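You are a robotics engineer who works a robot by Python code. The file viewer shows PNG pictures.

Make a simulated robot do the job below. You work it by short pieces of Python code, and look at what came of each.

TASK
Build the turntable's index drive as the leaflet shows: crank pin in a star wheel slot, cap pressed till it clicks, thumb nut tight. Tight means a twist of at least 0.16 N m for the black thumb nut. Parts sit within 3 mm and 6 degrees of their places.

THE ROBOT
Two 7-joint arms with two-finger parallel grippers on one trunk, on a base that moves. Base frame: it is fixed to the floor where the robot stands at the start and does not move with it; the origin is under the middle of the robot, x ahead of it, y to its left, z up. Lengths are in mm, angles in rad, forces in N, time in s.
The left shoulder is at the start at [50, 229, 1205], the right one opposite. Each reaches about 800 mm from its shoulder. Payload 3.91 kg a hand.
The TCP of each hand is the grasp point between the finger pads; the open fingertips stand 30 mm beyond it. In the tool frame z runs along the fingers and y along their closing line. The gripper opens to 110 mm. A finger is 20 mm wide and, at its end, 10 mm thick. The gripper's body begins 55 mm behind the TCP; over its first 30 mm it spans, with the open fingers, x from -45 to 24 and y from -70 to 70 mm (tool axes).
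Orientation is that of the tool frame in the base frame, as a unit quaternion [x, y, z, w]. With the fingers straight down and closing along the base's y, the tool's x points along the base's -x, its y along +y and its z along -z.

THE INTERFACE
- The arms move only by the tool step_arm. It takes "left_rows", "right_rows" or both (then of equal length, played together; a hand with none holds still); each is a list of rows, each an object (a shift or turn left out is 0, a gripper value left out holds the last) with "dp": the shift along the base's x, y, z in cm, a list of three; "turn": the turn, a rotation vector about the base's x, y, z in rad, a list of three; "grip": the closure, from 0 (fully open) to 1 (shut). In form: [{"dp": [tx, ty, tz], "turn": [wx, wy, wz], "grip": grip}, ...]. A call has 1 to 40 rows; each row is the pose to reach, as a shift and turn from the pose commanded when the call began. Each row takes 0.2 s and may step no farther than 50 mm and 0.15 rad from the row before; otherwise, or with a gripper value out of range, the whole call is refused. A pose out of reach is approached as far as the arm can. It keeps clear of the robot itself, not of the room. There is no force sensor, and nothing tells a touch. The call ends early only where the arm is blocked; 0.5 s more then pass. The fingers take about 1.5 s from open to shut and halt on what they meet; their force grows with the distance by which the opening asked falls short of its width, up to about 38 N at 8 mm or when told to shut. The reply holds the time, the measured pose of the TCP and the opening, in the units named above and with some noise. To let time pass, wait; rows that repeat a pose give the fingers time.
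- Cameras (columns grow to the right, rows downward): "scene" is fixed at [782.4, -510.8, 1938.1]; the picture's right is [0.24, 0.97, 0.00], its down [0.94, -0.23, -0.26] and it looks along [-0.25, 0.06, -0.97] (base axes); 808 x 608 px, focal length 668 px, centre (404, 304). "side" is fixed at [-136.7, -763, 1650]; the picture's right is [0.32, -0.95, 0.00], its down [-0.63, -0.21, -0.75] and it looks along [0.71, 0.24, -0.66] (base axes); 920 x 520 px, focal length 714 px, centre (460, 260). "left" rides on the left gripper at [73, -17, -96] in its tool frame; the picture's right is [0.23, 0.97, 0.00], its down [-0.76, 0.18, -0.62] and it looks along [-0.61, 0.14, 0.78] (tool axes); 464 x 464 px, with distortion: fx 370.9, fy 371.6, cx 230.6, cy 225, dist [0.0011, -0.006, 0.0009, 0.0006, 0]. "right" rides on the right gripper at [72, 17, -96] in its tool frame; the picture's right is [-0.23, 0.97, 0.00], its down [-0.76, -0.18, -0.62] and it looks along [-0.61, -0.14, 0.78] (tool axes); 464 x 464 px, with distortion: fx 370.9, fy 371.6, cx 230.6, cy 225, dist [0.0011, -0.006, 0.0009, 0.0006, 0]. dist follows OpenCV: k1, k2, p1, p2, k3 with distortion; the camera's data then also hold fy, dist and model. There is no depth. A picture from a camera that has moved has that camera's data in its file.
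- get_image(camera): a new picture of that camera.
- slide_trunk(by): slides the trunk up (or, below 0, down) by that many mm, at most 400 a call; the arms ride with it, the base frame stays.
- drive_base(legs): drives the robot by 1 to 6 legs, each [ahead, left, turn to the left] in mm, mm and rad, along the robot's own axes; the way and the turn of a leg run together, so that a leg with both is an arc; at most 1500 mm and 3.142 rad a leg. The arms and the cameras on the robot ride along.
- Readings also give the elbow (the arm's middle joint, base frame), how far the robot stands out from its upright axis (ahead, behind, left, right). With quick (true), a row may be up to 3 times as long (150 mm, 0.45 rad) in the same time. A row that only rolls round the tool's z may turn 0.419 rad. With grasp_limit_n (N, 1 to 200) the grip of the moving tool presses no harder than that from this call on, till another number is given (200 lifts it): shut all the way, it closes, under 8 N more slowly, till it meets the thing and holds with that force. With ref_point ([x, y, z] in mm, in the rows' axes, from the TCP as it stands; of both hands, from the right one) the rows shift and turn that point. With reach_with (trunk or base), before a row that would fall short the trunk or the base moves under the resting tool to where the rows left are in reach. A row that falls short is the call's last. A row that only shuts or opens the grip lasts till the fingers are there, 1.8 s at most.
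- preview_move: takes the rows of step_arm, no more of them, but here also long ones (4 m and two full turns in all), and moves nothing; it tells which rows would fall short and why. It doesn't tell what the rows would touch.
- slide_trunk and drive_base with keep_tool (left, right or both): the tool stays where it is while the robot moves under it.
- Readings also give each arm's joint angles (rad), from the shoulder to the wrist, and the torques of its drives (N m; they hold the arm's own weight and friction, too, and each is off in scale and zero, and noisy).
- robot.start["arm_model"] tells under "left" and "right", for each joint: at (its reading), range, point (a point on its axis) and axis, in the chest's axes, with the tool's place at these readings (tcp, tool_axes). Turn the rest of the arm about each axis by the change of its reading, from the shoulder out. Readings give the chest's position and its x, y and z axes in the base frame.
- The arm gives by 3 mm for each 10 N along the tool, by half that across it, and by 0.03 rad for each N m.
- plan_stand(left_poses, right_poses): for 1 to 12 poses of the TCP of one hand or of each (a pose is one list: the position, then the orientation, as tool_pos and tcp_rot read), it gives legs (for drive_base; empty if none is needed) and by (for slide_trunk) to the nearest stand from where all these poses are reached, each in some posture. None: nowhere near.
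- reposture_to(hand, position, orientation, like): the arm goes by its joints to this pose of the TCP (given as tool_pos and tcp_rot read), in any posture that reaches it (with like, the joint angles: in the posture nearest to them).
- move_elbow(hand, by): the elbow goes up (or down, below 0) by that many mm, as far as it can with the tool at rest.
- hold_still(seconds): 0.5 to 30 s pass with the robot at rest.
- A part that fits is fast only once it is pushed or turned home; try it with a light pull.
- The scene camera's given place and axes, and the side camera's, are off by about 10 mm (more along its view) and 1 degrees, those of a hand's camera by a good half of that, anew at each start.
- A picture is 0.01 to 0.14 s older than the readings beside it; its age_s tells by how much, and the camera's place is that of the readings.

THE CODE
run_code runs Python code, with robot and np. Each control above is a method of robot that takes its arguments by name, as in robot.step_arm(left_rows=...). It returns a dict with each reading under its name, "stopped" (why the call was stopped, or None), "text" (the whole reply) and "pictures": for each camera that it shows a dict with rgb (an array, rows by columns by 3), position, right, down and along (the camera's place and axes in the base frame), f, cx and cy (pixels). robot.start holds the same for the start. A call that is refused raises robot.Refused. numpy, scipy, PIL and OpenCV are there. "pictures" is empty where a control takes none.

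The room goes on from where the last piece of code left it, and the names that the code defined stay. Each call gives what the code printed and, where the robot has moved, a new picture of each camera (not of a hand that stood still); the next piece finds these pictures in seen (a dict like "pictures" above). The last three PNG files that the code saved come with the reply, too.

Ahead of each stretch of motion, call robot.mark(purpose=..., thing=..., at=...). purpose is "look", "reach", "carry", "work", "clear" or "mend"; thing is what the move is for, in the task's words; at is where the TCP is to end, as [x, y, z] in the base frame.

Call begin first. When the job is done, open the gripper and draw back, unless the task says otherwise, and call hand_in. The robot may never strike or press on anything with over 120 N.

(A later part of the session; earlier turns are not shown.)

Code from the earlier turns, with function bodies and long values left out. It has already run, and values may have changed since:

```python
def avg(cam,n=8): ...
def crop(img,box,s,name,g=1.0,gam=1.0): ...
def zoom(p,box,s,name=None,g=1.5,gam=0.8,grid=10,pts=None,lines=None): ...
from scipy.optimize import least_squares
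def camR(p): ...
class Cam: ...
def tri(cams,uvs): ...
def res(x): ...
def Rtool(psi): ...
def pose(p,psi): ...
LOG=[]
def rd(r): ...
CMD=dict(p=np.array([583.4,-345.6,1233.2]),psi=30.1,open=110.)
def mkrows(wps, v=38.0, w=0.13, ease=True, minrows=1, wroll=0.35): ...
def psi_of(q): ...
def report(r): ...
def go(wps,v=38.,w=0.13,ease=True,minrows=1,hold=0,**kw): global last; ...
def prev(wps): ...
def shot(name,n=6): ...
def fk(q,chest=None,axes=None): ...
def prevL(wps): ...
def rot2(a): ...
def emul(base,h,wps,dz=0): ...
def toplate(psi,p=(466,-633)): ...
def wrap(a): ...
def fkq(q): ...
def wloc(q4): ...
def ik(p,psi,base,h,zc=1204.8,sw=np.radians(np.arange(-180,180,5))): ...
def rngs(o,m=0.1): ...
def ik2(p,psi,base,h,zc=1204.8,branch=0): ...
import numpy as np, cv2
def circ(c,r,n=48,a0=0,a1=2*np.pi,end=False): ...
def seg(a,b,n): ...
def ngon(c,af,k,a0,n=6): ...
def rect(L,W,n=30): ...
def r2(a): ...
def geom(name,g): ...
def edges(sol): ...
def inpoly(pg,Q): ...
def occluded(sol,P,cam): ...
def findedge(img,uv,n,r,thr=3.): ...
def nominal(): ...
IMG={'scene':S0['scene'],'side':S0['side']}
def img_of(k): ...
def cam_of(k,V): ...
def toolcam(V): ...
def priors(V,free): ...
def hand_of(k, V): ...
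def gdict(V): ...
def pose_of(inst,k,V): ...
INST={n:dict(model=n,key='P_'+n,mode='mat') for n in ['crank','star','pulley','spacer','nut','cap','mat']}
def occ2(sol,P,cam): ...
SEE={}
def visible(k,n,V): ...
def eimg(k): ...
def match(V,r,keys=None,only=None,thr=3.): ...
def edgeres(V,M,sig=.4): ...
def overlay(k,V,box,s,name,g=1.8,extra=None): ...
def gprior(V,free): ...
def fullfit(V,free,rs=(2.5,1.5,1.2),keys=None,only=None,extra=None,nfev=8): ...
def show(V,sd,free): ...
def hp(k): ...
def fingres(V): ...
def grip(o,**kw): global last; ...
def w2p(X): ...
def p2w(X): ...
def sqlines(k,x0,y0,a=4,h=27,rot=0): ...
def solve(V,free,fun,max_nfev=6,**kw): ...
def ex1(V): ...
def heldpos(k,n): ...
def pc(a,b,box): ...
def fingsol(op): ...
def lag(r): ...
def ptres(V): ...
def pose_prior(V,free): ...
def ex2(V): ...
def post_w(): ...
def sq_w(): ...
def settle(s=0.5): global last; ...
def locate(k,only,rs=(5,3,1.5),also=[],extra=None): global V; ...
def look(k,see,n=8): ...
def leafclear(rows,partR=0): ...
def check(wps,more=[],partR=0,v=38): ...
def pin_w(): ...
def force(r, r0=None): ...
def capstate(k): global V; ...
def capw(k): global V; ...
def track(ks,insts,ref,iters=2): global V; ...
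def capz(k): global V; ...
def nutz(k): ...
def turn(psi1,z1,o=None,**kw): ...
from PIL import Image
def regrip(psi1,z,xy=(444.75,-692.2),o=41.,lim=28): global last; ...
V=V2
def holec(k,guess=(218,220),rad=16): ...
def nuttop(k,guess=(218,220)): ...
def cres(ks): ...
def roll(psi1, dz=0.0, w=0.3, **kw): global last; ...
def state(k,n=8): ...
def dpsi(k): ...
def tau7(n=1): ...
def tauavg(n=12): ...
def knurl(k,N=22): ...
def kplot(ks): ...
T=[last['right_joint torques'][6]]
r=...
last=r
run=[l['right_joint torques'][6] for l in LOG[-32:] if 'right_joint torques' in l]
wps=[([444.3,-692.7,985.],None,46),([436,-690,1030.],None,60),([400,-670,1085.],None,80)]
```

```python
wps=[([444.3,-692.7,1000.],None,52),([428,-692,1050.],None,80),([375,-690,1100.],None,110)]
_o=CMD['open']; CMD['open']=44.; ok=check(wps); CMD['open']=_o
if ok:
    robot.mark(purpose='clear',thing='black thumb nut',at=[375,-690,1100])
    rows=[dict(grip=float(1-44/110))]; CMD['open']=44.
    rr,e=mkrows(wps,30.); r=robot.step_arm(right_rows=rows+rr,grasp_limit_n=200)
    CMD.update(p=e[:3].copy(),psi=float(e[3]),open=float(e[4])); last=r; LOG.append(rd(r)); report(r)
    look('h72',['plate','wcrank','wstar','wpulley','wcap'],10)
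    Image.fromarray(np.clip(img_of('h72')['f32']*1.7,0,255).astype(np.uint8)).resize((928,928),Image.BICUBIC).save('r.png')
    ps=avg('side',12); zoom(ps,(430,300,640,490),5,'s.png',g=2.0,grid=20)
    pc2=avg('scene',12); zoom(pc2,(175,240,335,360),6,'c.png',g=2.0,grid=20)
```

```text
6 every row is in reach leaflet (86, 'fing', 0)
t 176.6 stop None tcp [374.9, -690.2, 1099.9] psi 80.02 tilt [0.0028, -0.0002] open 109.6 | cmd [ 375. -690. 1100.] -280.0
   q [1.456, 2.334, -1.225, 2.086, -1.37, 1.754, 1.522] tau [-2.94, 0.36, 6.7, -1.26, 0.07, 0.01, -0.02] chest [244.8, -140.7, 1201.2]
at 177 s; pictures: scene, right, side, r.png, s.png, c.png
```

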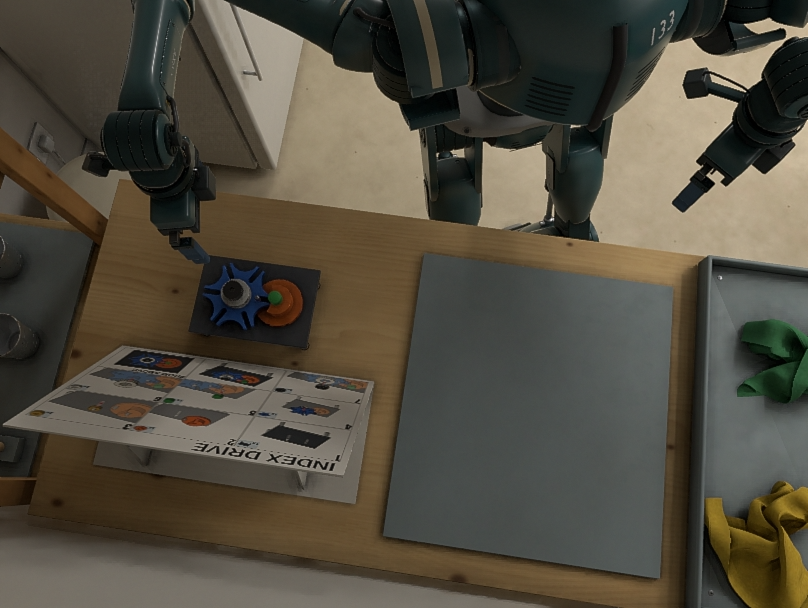

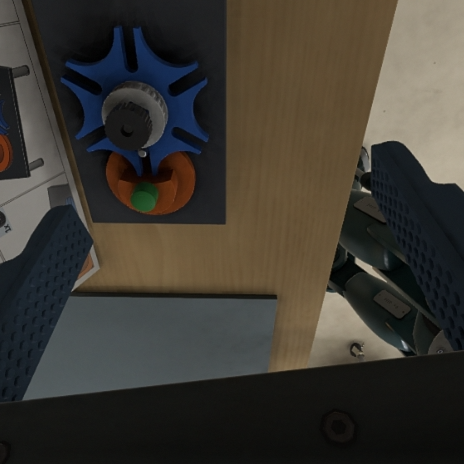

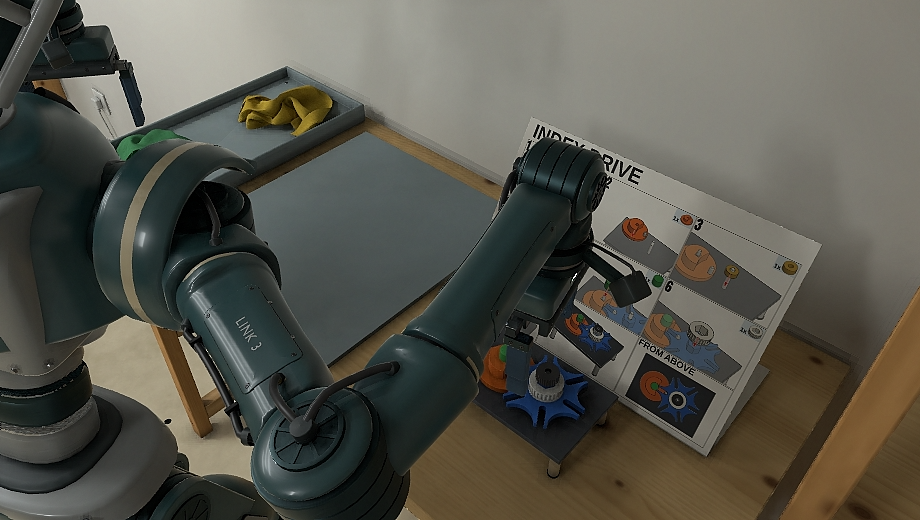

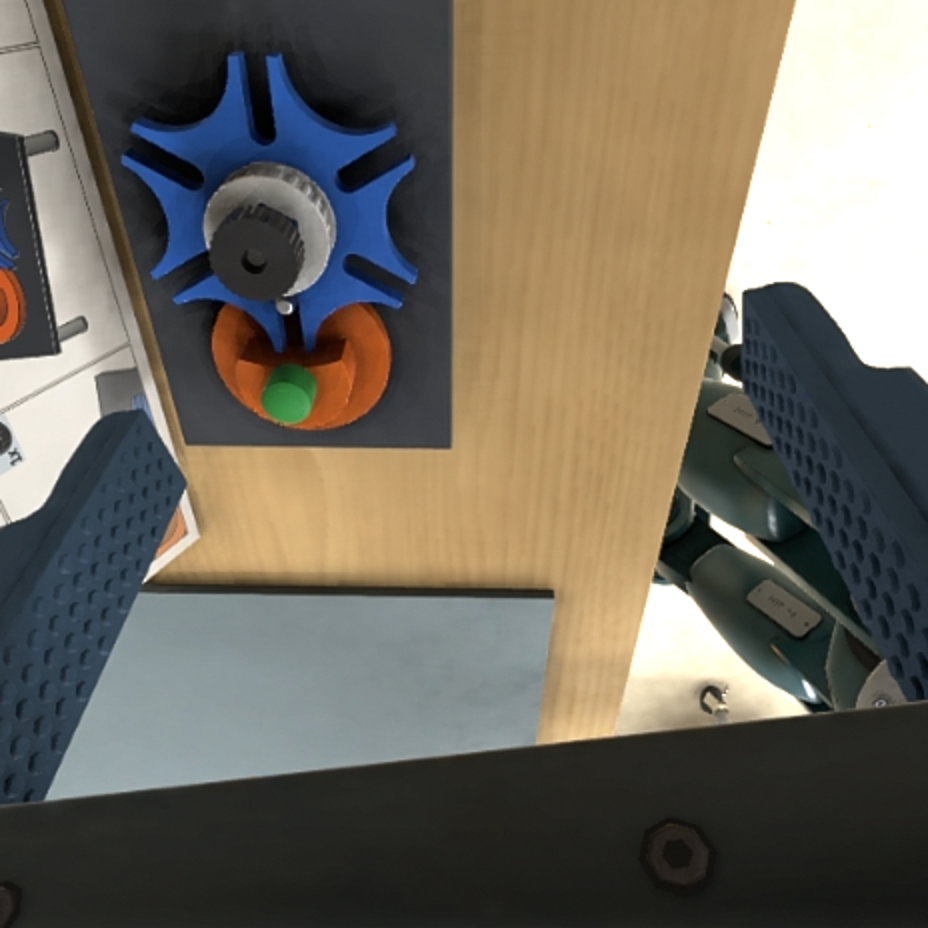

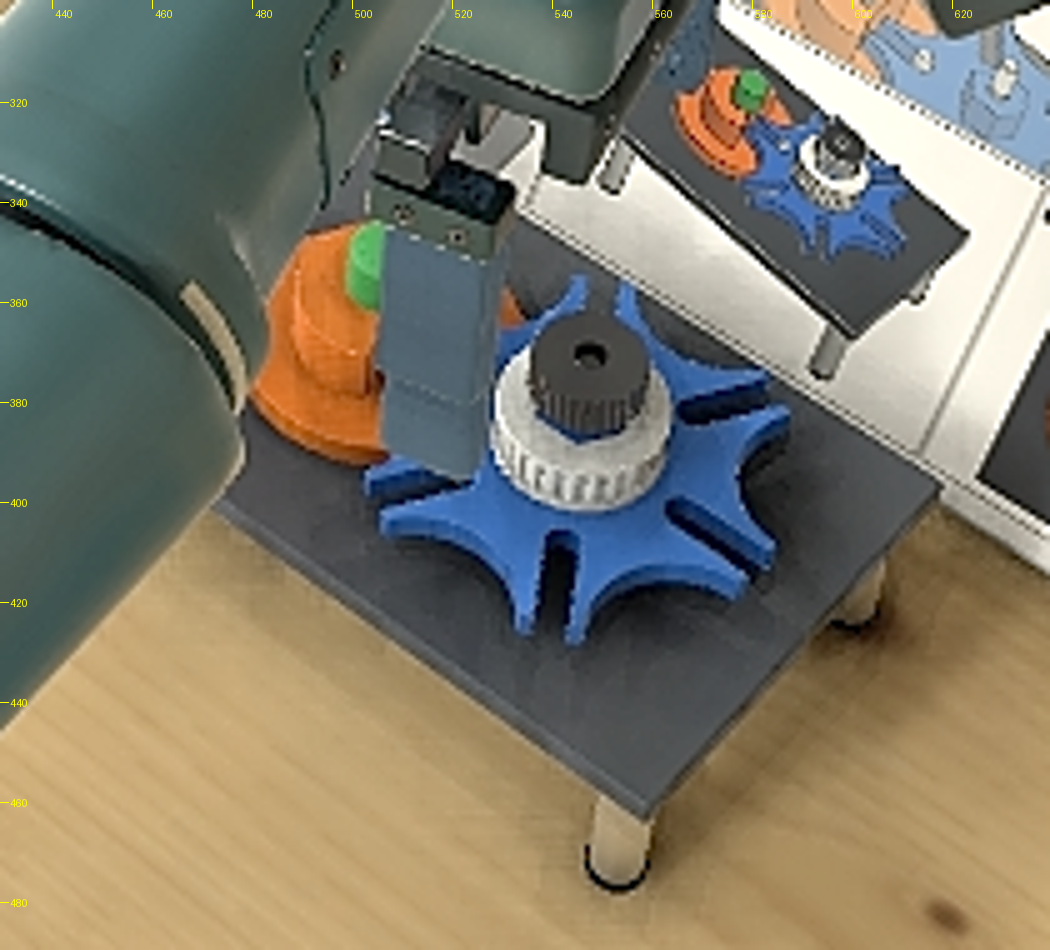

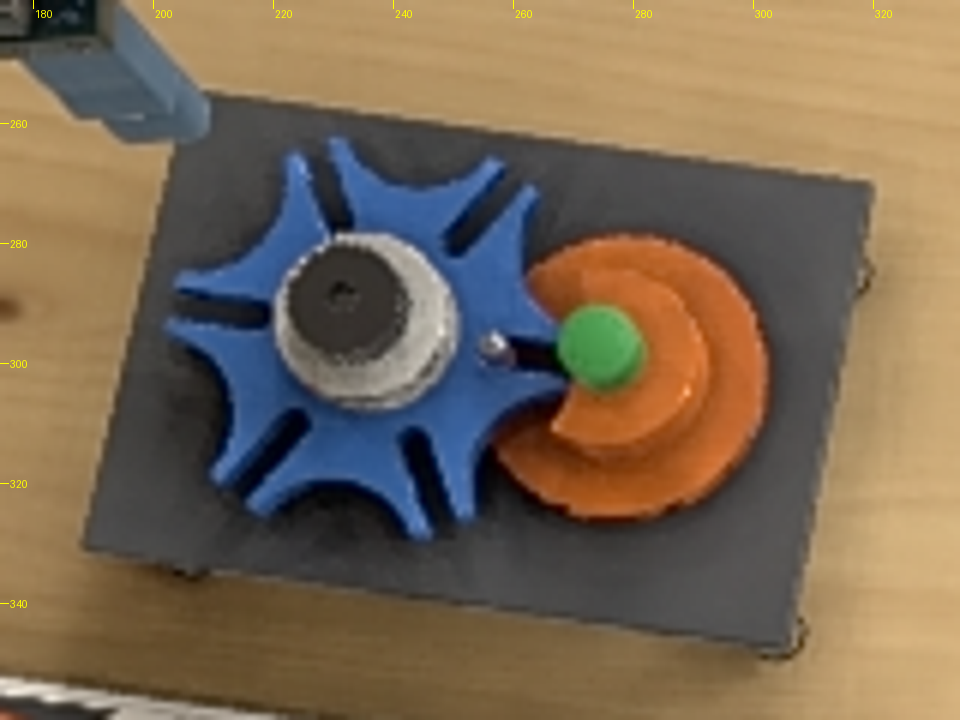

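```python
locate('h72',['plate','wcrank','wstar','wpulley'],rs=(4,2,1.3))
print(INST['hnut'],INST['wcap'])
INST['wnut']=dict(INST['wcap']); INST['wnut'].update(model='nut',key='W_nut'); V['W_nut']=np.array([444.6,-691.8,936.8,0.])
SEE['h72']=['plate','wcrank','wstar','wpulley','wcap','wnut']
overlay('h72',V,(50,15,230,225),5,'o.png',g=2.2)
s0=robot.start['pictures']
A=np.hstack([s0['side']['rgb'],ps['rgb']]); B=np.hstack([s0['scene']['rgb'],pc2['rgb']])
Image.fromarray(np.clip(A*1.3,0,255).astype(np.uint8)).save('a.png'); Image.fromarray(np.clip(B*1.3,0,255).astype(np.uint8)).save('b.png')
```

```text
edges 604 rms 0.69 cost 122.3
h72 hand [ 375.36 -687.87 1099.65   79.94    0.25    0.01] minus cmd [ 0.36  2.13 -0.35] 359.94
{'model': 'nut', 'key': 'H_nut', 'mode': 'tool'} {'model': 'cap', 'key': 'W_cap', 'mode': 'world'}
at 177 s; pictures: o.png, a.png, b.png
```

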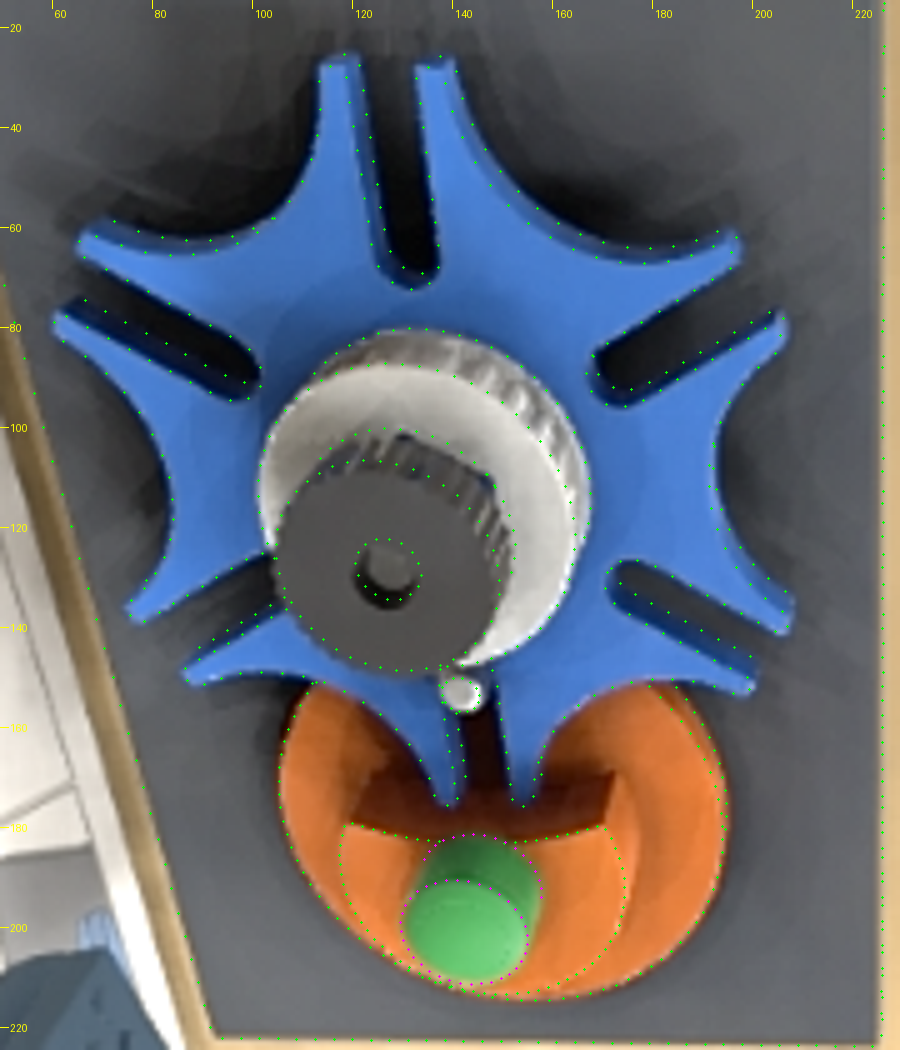

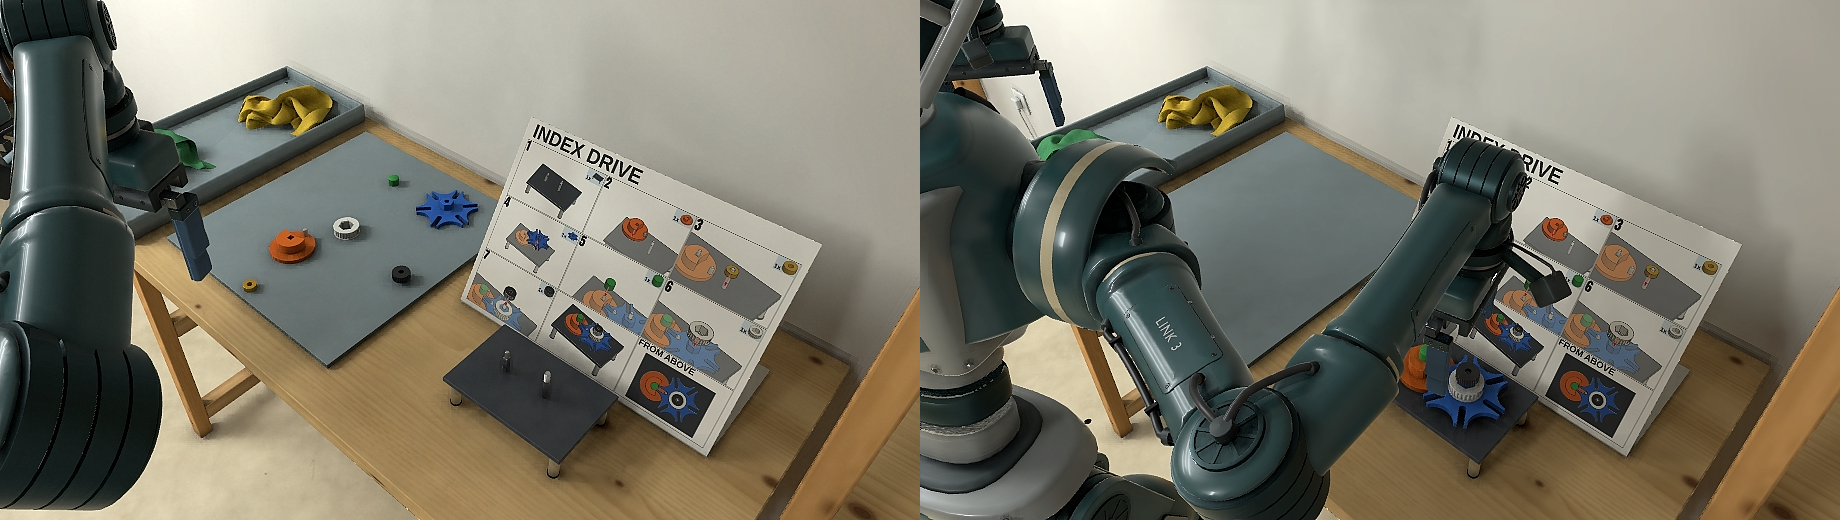

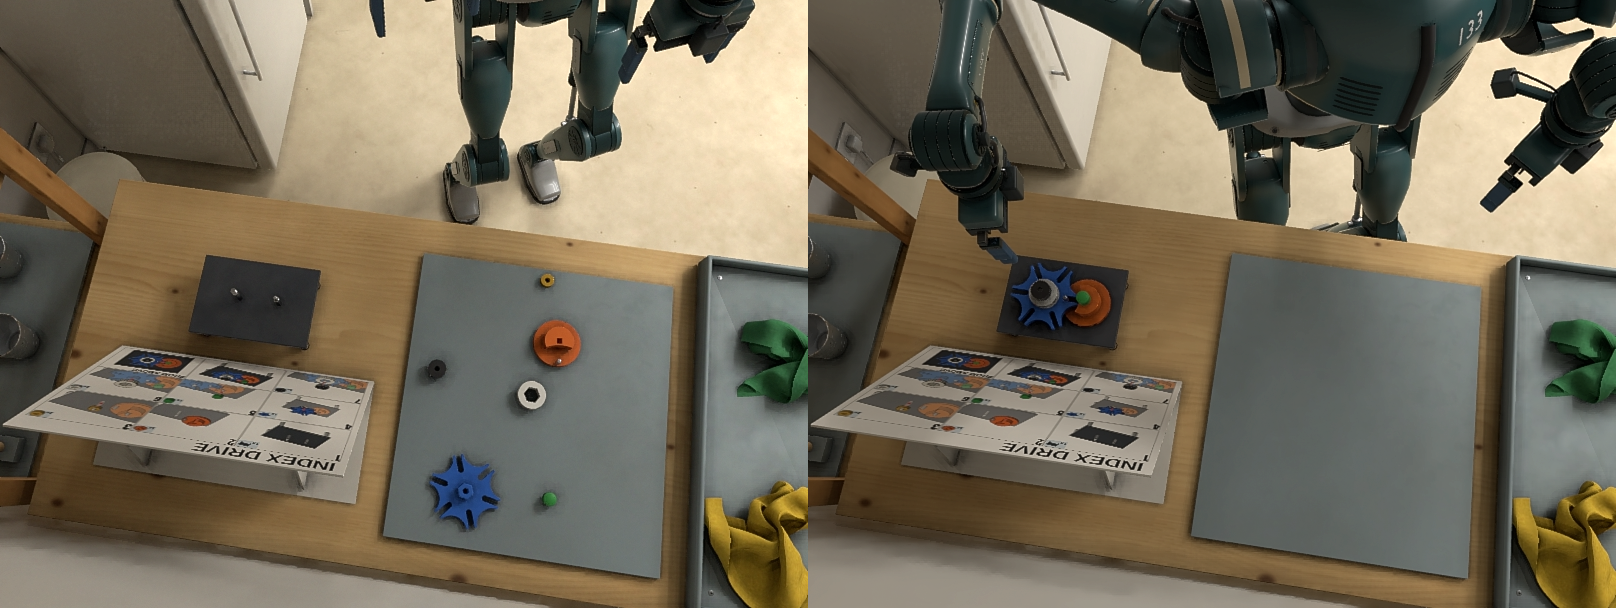

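```python
a=zoom(img_of('h72'),(320,310,420,380),7,None,g=1.0,grid=20)
b=zoom(ps,(130,400,230,470),7,None,g=1.2,grid=20)
W=Image.new('RGB',(1400,490)); W.paste(a,(0,0)); W.paste(b,(700,0)); W.save('k.png')
c1=cam_of('h72',V); 
try:
    c2=cam_of('side',V)
except Exception as e:
    print(e,list(IMG))
def ray(c,uv):
    s=least_squares(lambda d:c.proj((c.t+c.R@np.r_[d,1]*500)[None])[0]-uv,[0,0]); d=c.R@np.r_[s.x,1]; return c.t.copy(),d/np.linalg.norm(d)
o1,d1=ray(c1,np.array([357,350.])); o2,d2=ray(c2,np.array([180,457.]))
t=np.linalg.lstsq(np.c_[d1,-d2],o2-o1,rcond=None)[0]; print(o1+t[0]*d1,o2+t[1]*d2)
```

```text
[ 361.65 -190.37  834.81] [ 279.44 -223.93  775.34]
at 177 s; pictures: k.png
```

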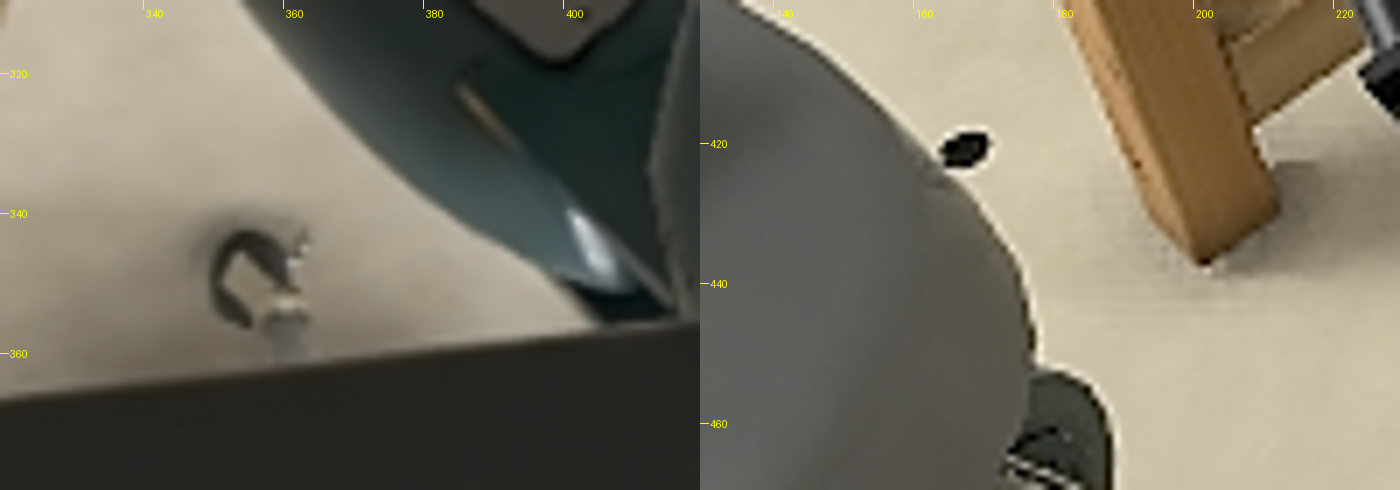

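Request:
hand_in()

```text
Handed in.
```

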